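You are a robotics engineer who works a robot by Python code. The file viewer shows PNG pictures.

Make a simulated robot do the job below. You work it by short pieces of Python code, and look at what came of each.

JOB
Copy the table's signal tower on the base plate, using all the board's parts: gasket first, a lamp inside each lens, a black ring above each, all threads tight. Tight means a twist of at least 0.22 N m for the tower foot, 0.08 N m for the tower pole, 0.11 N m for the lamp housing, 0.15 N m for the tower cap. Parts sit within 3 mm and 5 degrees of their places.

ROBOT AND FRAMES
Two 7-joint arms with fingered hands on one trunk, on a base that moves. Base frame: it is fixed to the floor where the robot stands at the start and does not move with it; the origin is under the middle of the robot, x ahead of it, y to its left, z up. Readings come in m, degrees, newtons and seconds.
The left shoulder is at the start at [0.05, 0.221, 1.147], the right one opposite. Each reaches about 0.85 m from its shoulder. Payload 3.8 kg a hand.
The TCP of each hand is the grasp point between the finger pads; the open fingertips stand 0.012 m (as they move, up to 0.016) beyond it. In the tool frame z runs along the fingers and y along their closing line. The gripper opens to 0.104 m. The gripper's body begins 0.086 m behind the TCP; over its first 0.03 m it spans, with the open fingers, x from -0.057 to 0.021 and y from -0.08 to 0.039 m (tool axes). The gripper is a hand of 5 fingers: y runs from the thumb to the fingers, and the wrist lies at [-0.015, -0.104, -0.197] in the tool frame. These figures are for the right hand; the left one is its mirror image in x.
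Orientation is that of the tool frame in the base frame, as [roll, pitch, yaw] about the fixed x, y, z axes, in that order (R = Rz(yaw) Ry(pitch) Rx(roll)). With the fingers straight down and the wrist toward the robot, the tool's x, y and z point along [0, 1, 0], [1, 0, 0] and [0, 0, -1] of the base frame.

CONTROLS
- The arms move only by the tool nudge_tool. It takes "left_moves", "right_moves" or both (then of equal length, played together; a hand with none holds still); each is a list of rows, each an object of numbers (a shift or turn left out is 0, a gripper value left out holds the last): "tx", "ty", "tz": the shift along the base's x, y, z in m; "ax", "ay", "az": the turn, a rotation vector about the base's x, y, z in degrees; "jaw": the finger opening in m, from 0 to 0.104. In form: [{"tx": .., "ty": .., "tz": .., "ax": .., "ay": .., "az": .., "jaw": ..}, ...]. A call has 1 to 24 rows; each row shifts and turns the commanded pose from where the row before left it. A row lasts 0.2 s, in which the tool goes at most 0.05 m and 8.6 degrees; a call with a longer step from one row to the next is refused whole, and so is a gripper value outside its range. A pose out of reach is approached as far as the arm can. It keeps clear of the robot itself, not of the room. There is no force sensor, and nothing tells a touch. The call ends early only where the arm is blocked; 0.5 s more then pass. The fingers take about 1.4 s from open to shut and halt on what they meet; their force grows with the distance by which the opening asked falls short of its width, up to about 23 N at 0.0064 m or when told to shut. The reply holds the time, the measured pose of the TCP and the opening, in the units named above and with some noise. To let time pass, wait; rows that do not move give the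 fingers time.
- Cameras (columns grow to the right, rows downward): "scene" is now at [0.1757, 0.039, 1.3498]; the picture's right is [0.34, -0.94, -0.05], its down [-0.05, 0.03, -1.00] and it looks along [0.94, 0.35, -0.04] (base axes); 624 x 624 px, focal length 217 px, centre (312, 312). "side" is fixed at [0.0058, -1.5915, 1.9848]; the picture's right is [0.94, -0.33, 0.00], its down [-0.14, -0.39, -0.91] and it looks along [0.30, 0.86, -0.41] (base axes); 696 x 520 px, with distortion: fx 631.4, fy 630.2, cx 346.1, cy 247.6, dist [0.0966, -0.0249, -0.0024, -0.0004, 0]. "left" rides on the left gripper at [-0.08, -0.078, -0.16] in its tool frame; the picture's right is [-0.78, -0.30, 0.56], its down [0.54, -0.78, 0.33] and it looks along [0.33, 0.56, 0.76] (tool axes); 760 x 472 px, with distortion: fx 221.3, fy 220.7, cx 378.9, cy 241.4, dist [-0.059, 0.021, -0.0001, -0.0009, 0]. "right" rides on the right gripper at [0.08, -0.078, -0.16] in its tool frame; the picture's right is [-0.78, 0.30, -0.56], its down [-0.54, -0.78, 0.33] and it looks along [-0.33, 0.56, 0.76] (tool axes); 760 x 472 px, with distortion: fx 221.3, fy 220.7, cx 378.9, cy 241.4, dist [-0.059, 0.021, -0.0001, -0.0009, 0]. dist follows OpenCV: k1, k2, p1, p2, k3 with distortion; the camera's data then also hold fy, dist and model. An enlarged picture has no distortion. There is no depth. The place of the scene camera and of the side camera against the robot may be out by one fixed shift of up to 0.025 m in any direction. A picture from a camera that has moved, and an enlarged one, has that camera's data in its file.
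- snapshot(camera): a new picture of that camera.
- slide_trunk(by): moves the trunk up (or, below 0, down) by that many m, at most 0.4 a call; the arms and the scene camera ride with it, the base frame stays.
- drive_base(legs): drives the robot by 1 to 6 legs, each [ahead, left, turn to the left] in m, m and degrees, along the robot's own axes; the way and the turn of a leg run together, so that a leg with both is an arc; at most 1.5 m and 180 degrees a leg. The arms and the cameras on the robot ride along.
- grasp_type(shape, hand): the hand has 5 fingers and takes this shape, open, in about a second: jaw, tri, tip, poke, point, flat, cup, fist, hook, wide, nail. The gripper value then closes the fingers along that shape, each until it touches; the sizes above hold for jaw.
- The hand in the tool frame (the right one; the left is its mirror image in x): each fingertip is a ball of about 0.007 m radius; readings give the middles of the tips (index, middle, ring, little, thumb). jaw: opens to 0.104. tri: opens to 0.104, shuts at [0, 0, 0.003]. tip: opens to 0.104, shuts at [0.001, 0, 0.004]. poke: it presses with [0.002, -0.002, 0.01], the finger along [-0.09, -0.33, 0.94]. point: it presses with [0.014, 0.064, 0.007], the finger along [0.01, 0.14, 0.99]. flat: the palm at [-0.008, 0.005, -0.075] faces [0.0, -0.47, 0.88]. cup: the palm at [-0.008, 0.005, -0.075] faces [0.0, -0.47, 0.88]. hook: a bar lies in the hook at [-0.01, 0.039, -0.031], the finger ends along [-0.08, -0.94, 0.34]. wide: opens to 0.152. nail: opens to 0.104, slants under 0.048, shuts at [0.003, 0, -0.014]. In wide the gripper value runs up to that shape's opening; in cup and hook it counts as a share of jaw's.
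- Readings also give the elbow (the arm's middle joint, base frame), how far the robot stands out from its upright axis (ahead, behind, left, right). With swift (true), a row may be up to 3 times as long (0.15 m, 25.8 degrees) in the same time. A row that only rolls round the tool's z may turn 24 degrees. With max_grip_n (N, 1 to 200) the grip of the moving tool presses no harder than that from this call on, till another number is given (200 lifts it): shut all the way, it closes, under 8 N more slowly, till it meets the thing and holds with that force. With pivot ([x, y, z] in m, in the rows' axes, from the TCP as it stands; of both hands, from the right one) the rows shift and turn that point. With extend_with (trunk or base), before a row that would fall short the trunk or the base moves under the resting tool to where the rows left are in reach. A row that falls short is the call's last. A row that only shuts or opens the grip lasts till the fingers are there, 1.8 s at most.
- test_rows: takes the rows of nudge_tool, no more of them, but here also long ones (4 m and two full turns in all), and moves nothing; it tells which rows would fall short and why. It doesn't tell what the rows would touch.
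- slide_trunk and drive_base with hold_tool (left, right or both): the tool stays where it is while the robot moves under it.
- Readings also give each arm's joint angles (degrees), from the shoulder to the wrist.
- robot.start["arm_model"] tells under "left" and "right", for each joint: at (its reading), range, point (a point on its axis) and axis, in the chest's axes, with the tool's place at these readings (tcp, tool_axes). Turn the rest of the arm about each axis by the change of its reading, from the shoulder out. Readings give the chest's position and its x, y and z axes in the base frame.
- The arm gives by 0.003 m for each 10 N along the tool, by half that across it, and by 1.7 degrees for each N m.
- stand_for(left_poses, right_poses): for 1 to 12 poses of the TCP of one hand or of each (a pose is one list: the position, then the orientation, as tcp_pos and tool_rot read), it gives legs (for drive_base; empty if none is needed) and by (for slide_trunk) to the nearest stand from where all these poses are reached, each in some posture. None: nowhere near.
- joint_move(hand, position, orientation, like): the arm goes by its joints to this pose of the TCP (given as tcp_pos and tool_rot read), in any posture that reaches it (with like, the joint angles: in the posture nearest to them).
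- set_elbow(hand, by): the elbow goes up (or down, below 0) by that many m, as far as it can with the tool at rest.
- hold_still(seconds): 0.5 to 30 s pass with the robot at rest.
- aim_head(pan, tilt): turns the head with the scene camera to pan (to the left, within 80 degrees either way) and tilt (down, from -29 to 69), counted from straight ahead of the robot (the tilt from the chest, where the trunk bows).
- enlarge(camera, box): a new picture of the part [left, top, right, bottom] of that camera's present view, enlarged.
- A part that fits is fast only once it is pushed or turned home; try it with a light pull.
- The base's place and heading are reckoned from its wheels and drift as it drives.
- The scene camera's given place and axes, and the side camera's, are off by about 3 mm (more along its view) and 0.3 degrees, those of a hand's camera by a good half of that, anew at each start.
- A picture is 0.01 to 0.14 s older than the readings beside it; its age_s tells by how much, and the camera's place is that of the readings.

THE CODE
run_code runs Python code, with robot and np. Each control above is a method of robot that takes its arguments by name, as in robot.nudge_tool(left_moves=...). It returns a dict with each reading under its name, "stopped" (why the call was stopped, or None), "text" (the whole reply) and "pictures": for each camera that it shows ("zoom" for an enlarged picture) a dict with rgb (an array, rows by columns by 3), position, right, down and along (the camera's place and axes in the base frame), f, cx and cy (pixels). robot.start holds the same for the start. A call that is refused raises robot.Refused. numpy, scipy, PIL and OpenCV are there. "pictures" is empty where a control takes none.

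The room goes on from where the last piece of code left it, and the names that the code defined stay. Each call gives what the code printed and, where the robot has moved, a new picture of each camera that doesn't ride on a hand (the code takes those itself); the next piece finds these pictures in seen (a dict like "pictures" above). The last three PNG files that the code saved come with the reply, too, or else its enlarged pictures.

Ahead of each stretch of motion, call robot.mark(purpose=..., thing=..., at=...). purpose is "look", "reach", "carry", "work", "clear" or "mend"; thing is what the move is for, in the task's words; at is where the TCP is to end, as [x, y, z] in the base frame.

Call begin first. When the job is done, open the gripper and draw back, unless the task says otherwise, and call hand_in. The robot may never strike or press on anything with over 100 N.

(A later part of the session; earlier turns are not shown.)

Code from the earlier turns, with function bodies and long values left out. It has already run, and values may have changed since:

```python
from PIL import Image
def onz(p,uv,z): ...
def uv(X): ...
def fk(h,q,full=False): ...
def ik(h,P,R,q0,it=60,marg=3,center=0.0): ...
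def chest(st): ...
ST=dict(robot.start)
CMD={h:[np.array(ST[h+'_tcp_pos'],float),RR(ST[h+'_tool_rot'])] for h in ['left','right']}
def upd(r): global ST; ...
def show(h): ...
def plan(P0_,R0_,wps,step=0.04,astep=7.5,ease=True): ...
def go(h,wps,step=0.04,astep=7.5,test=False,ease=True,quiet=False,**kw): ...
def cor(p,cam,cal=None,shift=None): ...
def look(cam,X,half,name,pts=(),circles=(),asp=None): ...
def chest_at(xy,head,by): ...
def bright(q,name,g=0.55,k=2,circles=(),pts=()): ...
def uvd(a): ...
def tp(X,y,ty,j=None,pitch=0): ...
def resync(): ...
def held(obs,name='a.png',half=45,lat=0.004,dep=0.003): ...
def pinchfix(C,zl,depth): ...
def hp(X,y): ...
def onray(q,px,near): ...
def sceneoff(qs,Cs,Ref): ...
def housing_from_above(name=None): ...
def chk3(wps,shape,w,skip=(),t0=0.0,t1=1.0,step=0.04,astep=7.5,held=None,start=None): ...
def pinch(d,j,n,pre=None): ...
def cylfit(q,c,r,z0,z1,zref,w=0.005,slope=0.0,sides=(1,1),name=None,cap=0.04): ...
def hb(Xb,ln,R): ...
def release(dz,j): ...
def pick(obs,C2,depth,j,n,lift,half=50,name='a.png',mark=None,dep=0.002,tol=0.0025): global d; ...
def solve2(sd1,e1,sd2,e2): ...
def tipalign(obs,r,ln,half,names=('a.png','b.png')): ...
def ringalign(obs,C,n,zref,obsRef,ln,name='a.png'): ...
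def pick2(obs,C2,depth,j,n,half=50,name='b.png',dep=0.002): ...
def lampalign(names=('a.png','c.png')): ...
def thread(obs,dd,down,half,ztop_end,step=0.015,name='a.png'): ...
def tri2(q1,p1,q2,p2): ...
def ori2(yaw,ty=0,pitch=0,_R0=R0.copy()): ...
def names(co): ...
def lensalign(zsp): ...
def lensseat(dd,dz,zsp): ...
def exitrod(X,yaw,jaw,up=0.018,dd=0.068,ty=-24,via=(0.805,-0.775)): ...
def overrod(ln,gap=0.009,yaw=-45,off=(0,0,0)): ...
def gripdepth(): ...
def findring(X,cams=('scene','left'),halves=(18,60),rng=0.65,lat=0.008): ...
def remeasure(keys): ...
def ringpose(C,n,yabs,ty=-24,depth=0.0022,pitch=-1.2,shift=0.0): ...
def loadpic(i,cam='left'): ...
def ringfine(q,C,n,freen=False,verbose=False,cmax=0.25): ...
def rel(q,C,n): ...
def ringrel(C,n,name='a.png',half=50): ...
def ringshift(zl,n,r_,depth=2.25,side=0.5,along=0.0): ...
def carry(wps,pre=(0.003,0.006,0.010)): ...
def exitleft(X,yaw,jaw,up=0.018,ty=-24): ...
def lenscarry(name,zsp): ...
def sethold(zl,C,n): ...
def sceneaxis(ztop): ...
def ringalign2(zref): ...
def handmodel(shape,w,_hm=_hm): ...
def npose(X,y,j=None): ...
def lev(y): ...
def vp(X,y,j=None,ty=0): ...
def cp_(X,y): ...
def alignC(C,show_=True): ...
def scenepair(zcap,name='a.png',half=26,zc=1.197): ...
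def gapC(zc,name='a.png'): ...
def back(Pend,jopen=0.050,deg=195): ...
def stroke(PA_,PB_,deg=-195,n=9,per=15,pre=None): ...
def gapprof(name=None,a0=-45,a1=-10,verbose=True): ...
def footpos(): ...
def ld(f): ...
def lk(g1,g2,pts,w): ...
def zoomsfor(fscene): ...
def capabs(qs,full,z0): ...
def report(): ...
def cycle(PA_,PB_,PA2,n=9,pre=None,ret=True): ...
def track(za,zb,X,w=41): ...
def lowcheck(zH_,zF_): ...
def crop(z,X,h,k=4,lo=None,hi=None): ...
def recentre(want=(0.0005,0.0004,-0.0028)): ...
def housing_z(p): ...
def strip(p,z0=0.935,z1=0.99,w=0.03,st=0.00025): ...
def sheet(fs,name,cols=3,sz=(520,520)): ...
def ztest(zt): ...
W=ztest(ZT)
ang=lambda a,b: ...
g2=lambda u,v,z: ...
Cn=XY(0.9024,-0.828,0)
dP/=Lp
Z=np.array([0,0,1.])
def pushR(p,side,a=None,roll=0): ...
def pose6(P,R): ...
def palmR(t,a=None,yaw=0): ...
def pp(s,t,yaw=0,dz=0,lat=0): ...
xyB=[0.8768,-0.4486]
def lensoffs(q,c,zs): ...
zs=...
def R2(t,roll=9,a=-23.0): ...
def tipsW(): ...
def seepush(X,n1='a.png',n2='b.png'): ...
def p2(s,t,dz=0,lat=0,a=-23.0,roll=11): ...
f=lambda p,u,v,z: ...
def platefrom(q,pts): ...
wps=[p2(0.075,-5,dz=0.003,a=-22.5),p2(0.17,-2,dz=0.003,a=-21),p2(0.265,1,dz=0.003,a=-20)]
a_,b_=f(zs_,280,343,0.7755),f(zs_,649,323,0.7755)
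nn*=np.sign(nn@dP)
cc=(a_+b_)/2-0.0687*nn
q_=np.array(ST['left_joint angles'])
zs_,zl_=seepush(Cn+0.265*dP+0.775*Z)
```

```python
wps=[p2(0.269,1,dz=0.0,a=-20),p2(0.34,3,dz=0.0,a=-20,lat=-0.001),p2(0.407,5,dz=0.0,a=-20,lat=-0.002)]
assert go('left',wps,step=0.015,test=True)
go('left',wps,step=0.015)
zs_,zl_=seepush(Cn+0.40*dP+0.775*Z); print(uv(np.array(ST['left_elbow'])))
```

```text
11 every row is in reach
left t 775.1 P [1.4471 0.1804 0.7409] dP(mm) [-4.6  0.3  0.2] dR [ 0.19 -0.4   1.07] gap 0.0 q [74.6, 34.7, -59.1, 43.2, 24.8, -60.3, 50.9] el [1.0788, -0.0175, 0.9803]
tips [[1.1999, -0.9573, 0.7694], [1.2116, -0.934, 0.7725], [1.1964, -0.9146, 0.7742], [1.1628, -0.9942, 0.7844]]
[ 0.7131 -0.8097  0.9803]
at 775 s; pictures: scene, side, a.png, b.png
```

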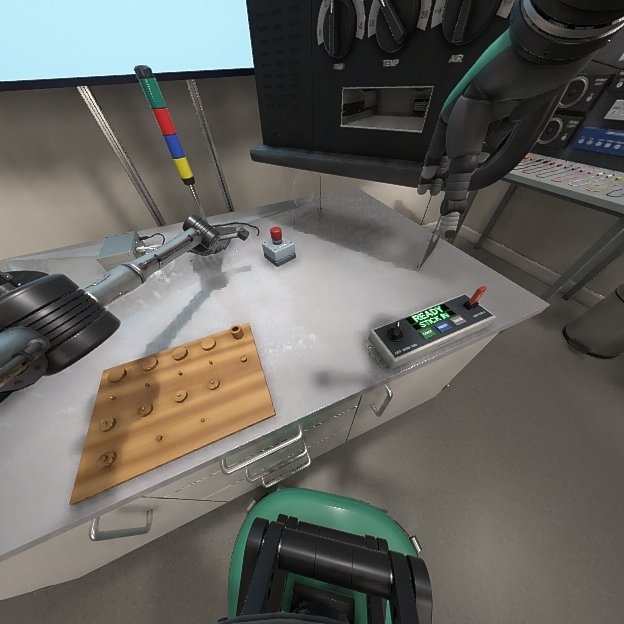

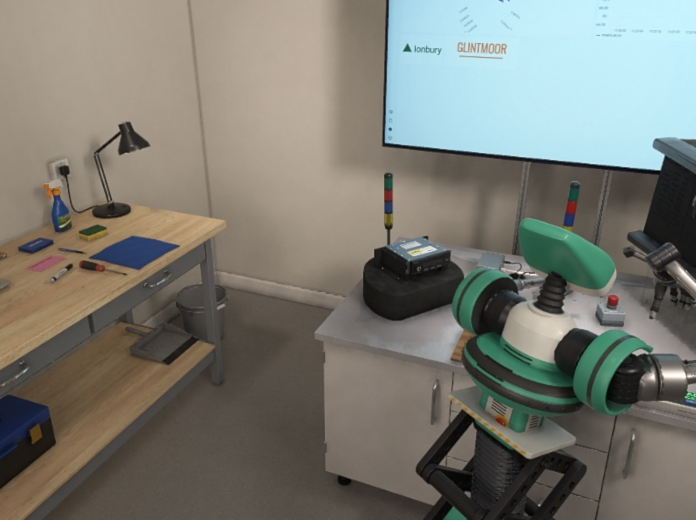

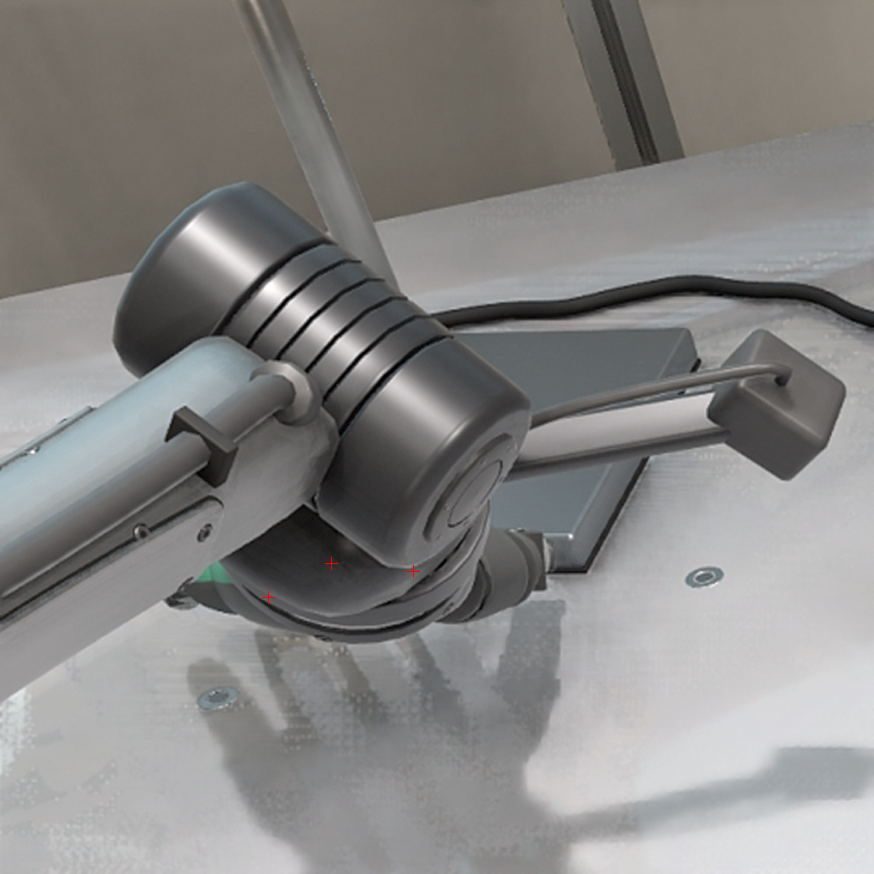

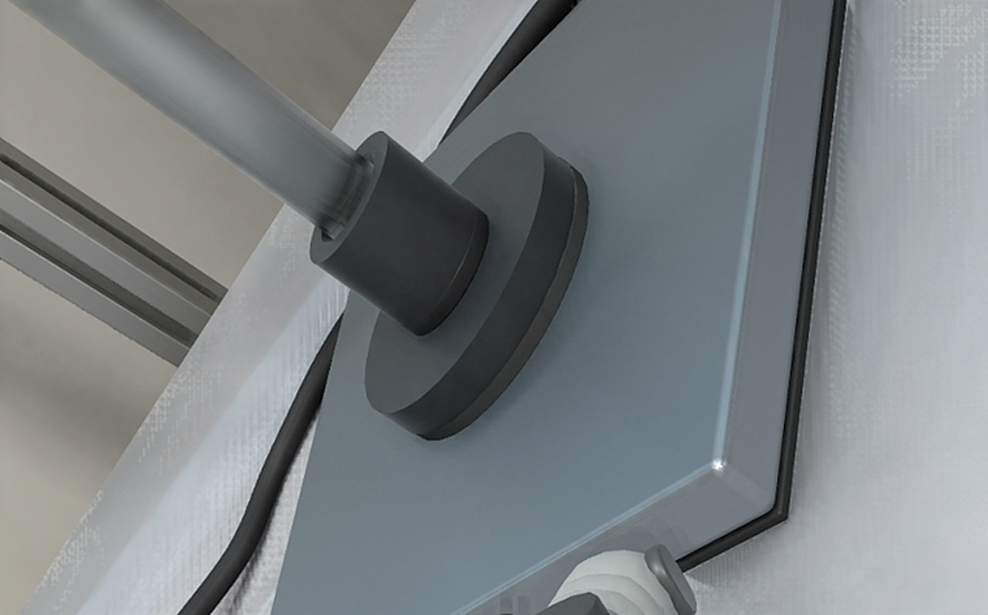

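```python
a_,b_=f(zs_,570,536,0.7755),f(zs_,687,328,0.7755); e_=(b_-a_)/np.linalg.norm(b_-a_); cc=(a_+b_)/2+0.0687*np.cross(Z,e_)
print('edge len',np.linalg.norm(b_-a_),'centre',uv(cc).round(4),'normal',ang(a_,b_))
print('inserts',(f(zs_,217,699,0.762)-W[0]).round(4),(f(zs_,704,577,0.762)-W[3]).round(4))
for nm,p_ in (('first',(1.265,-0.945)),('shifted',(1.298,-1.001))): print(nm,np.linalg.norm(uv(cc)[:2]-p_).round(4))
q=cor(look('left',cc,150,None),'left'); bright(q,'a.png',0.9,1.3)
```

```text
edge len 0.1382430369492153 centre [ 1.2785 -0.974   0.7755] normal -24.8
inserts [-0.0009 -0.0009  0.    ] [ 0.0004 -0.0001  0.    ]
first 0.032
shifted 0.0333
at 775 s; pictures: a.png
```

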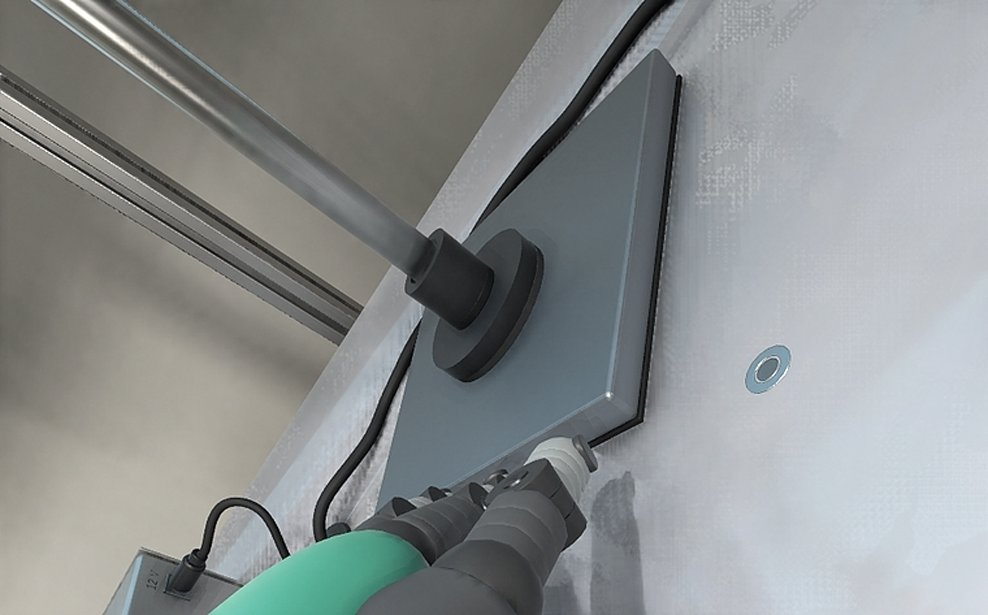

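```python
wps=[p2(0.375,5,dz=0.018,a=-20),p2(0.30,5,dz=0.085,a=-20),p2(0.23,5,dz=0.14,a=-20)]
cp,cR=chest(ST); q=np.array(ST['left_joint angles'])
for P,R in plan(*CMD['left'],wps)[1]:
    q,e=ik('left',cR.T@(P-cp),cR.T@R,q); el=uv(cp+cR@fk('left',q,True)[2][3])
print(q.round(0),el.round(2)); assert el[2]>0.95
robot.mark(purpose='clear',thing='base plate',at=[float(v) for v in wps[-1][0]])
go('left',wps,step=0.035); print(uv(np.array(ST['left_elbow'])))
cT=cc.copy()
zT=cor(look('scene',np.r_[cT[:2],0.98],105,None),'scene'); bright(zT,'a.png',0.8,1.5)
z1=cor(look('side',np.r_[cT[:2],1.05],50,None),'side'); z2=cor(robot.enlarge(camera='side',box=[338,165,438,240])['pictures']['zoom'],'side')
Image.fromarray(np.hstack([z2['rgb'],z1['rgb']])).save('b.png')
q=cor(robot.snapshot(camera='left')['pictures']['left'],'left'); bright(q,'c.png',0.9,1.5)
```

```text
[ 65.  72. -50. 110.  39. -90.  63.] [ 0.67 -0.63  1.03]
left t 777.2 P [1.2911 0.1038 0.8794] dP(mm) [-0.8 -0.3 -1.3] dR [-0.15  0.12 -0.92] gap 0.0 q [65.5, 73.8, -50.5, 111.0, 39.7, -89.1, 62.8] el [0.9095, 0.0707, 1.0358]
[ 0.6644 -0.6251  1.0358]
at 777 s; pictures: scene, side, a.png, b.png, c.png
```

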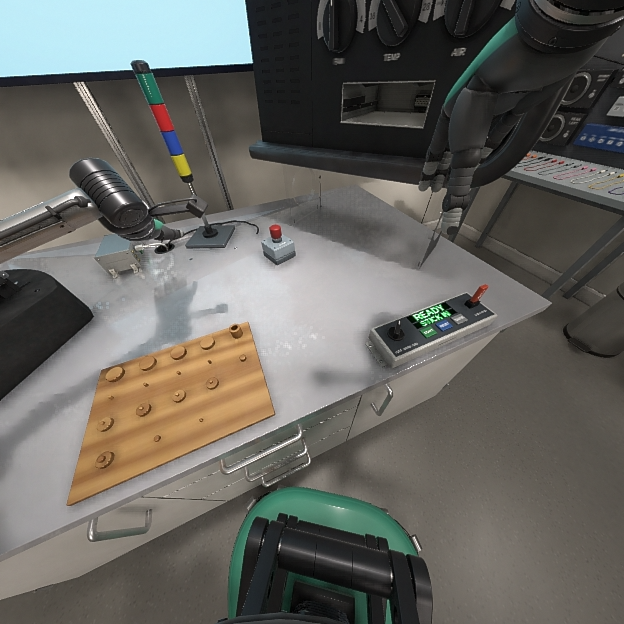

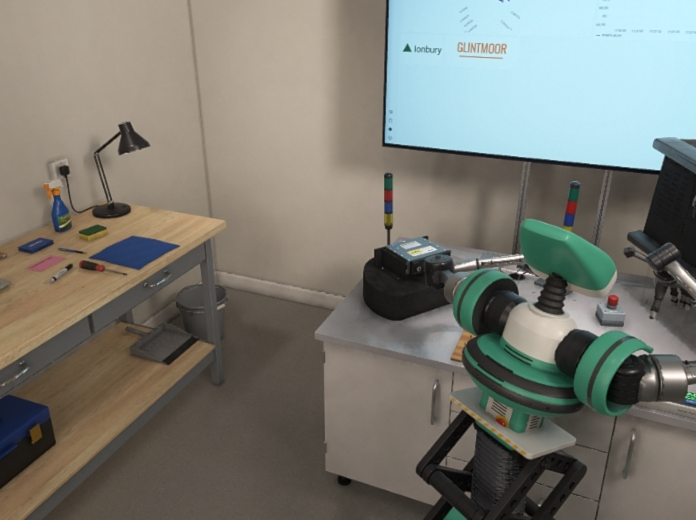

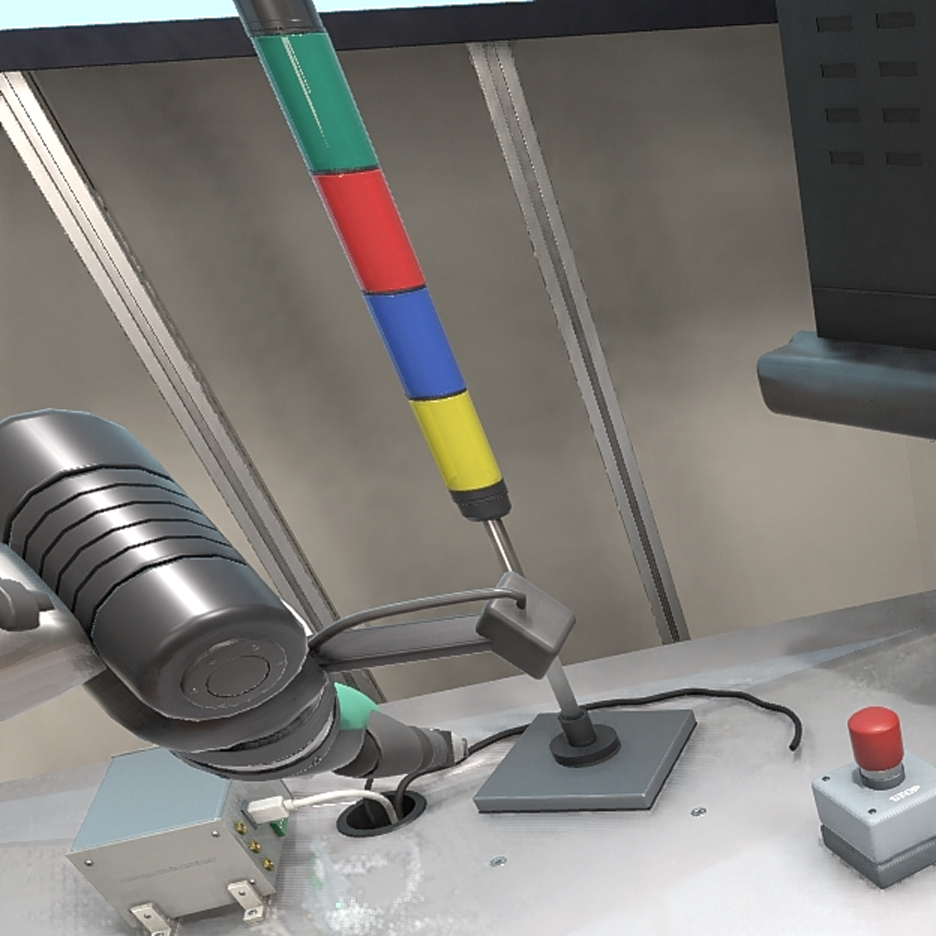

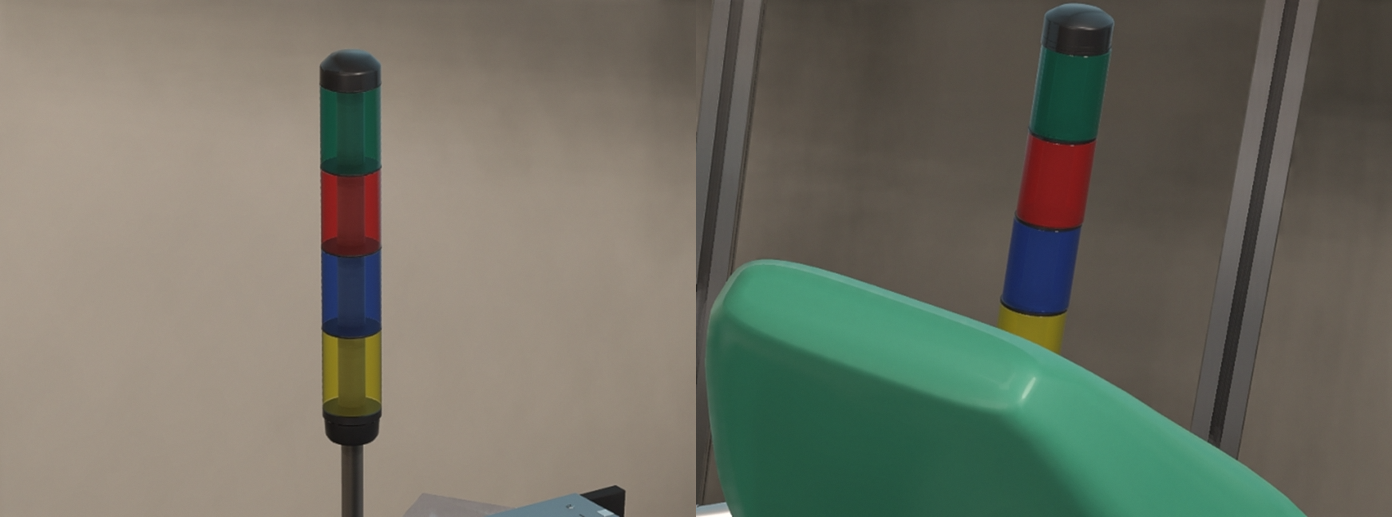

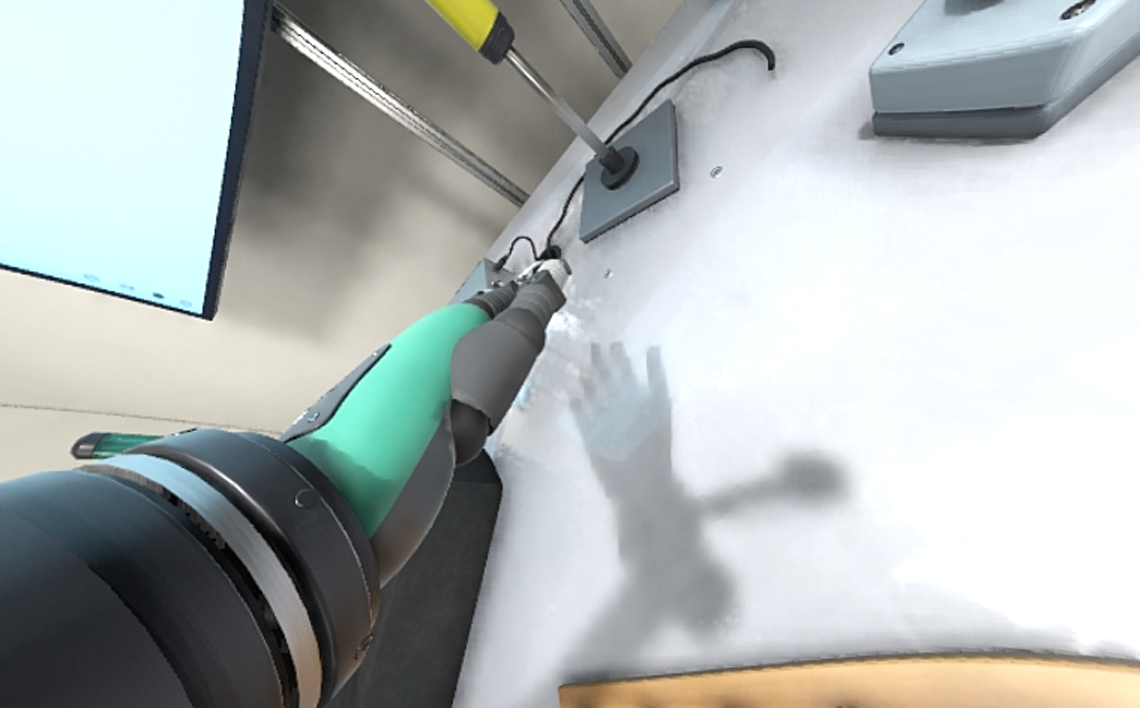

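```python
robot.mark(purpose='clear',thing='base plate',at=[float(v) for v in CMD['left'][0]])
r=upd(robot.grasp_type(shape='jaw',hand='left')); show('left'); show('right')
za=cor(look('scene',np.r_[cT[:2],1.17],26,None),'scene'); zb=cor(look('scene',np.r_[cT[:2],0.97],26,None),'scene'); zc=cor(look('left',np.r_[cT[:2],0.79],40,None),'left')
Image.fromarray(np.hstack([np.clip((z['rgb']/255.)**0.65*280,0,255).astype(np.uint8) for z in (za,zb)])).save('a.png'); bright(zc,'b.png',0.7,1.2)
zT=cor(look('scene',np.r_[cT[:2],1.06],75,None),'scene')
print(lensoffs(zT,cT[:2],[('pole',0.92,0.945,0.007)]+zs[1:5]))
zs2=cor(look('side',np.r_[cT[:2],1.09],50,None),'side'); print(lensoffs(zs2,cT[:2],zs[2:5]))
print('cap top over plate centre', uv(cT).round(3))
```

```text
left t 778.1 P [1.2911 0.1036 0.8793] dP(mm) [-0.8 -0.5 -1.4] dR [-0.23  0.18 -1.  ] gap 0.097 q [65.5, 73.6, -50.4, 110.9, 39.8, -89.2, 62.7] el [0.9153, 0.07, 1.0358]
right t 778.1 P [ 1.3747 -0.396   1.056 ] dP(mm) [0.7 1.5 0.8] dR [0. 0. 0.] gap 0.1036 q [107.1, 38.2, -64.2, 115.7, -111.1, 104.3, -111.1] el [1.2823, -0.7356, 1.114]
(array([ 0.79, -0.61,  0.  ]), [('pole', np.float64(0.05), 0.1, np.float64(0.65)), ('yellow', np.float64(0.1), 0.0, np.float64(0.91)), ('blue', np.float64(0.5), 0.0, np.float64(0.88)), ('red', np.float64(0.5), -0.2, np.float64(0.93)), ('green', np.float64(2.1), 0.0, np.float64(0.95))])
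(array([ 0.77, -0.64,  0.  ]), [('blue', np.float64(-1.8), 0.0, np.float64(0.95)), ('red', np.float64(-0.75), 0.7, np.float64(0.84)), ('green', np.float64(-1.35), 0.0, np.float64(0.82))])
cap top over plate centre [ 1.279 -0.974  0.776]
at 780 s; pictures: scene, side, a.png, b.png
```

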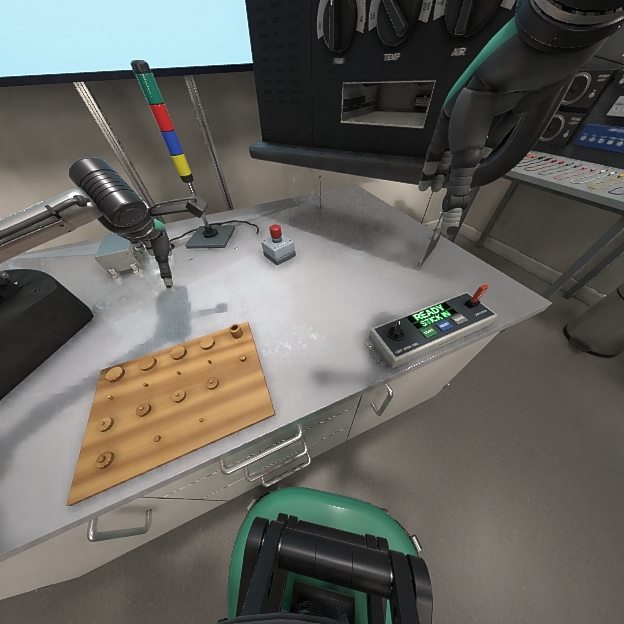

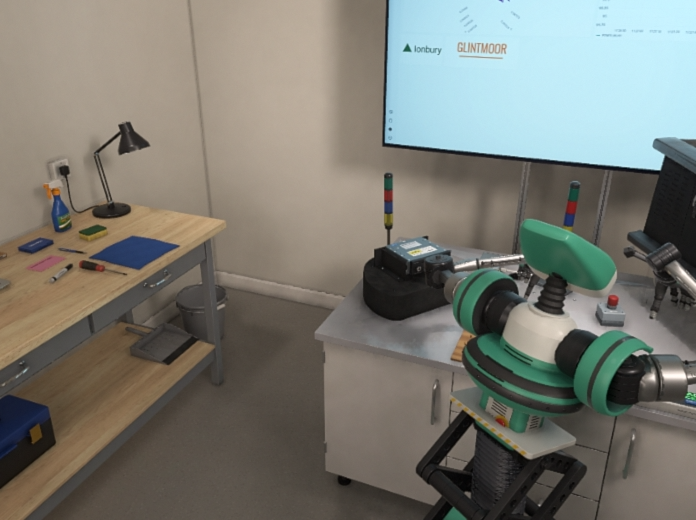

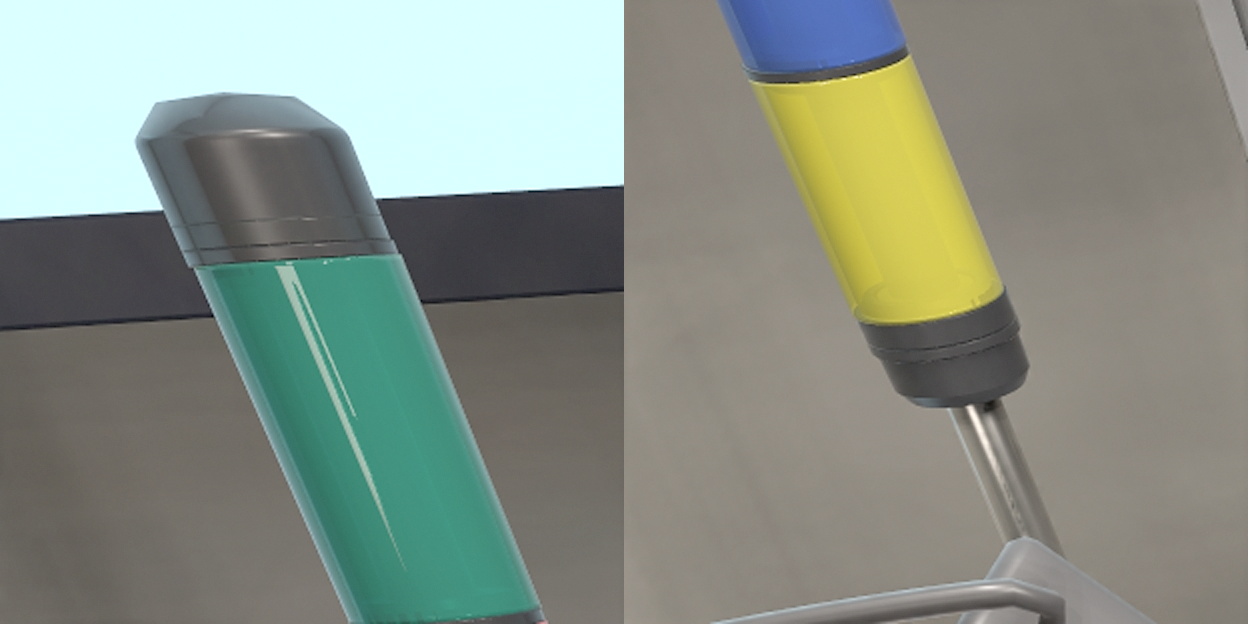

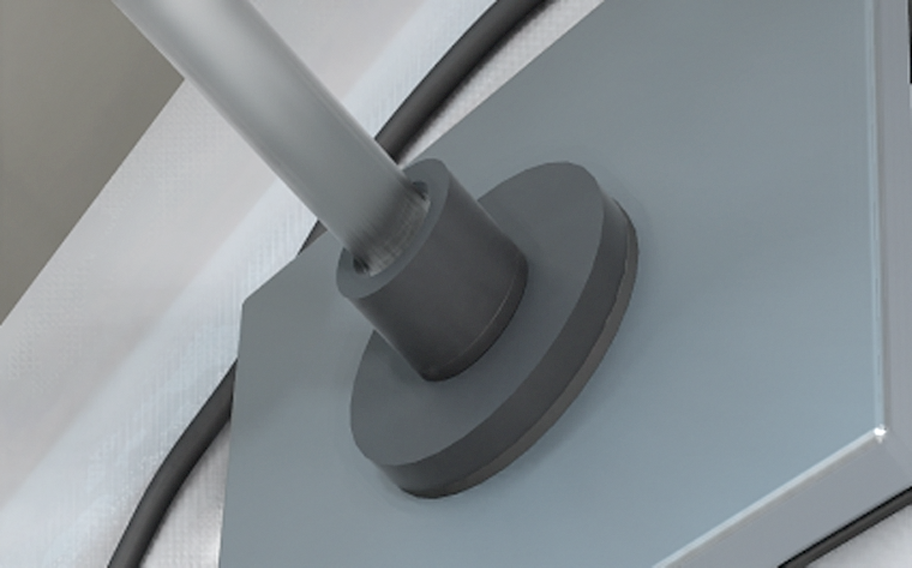

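Request:
hand_in()

```text
Handed in.
```

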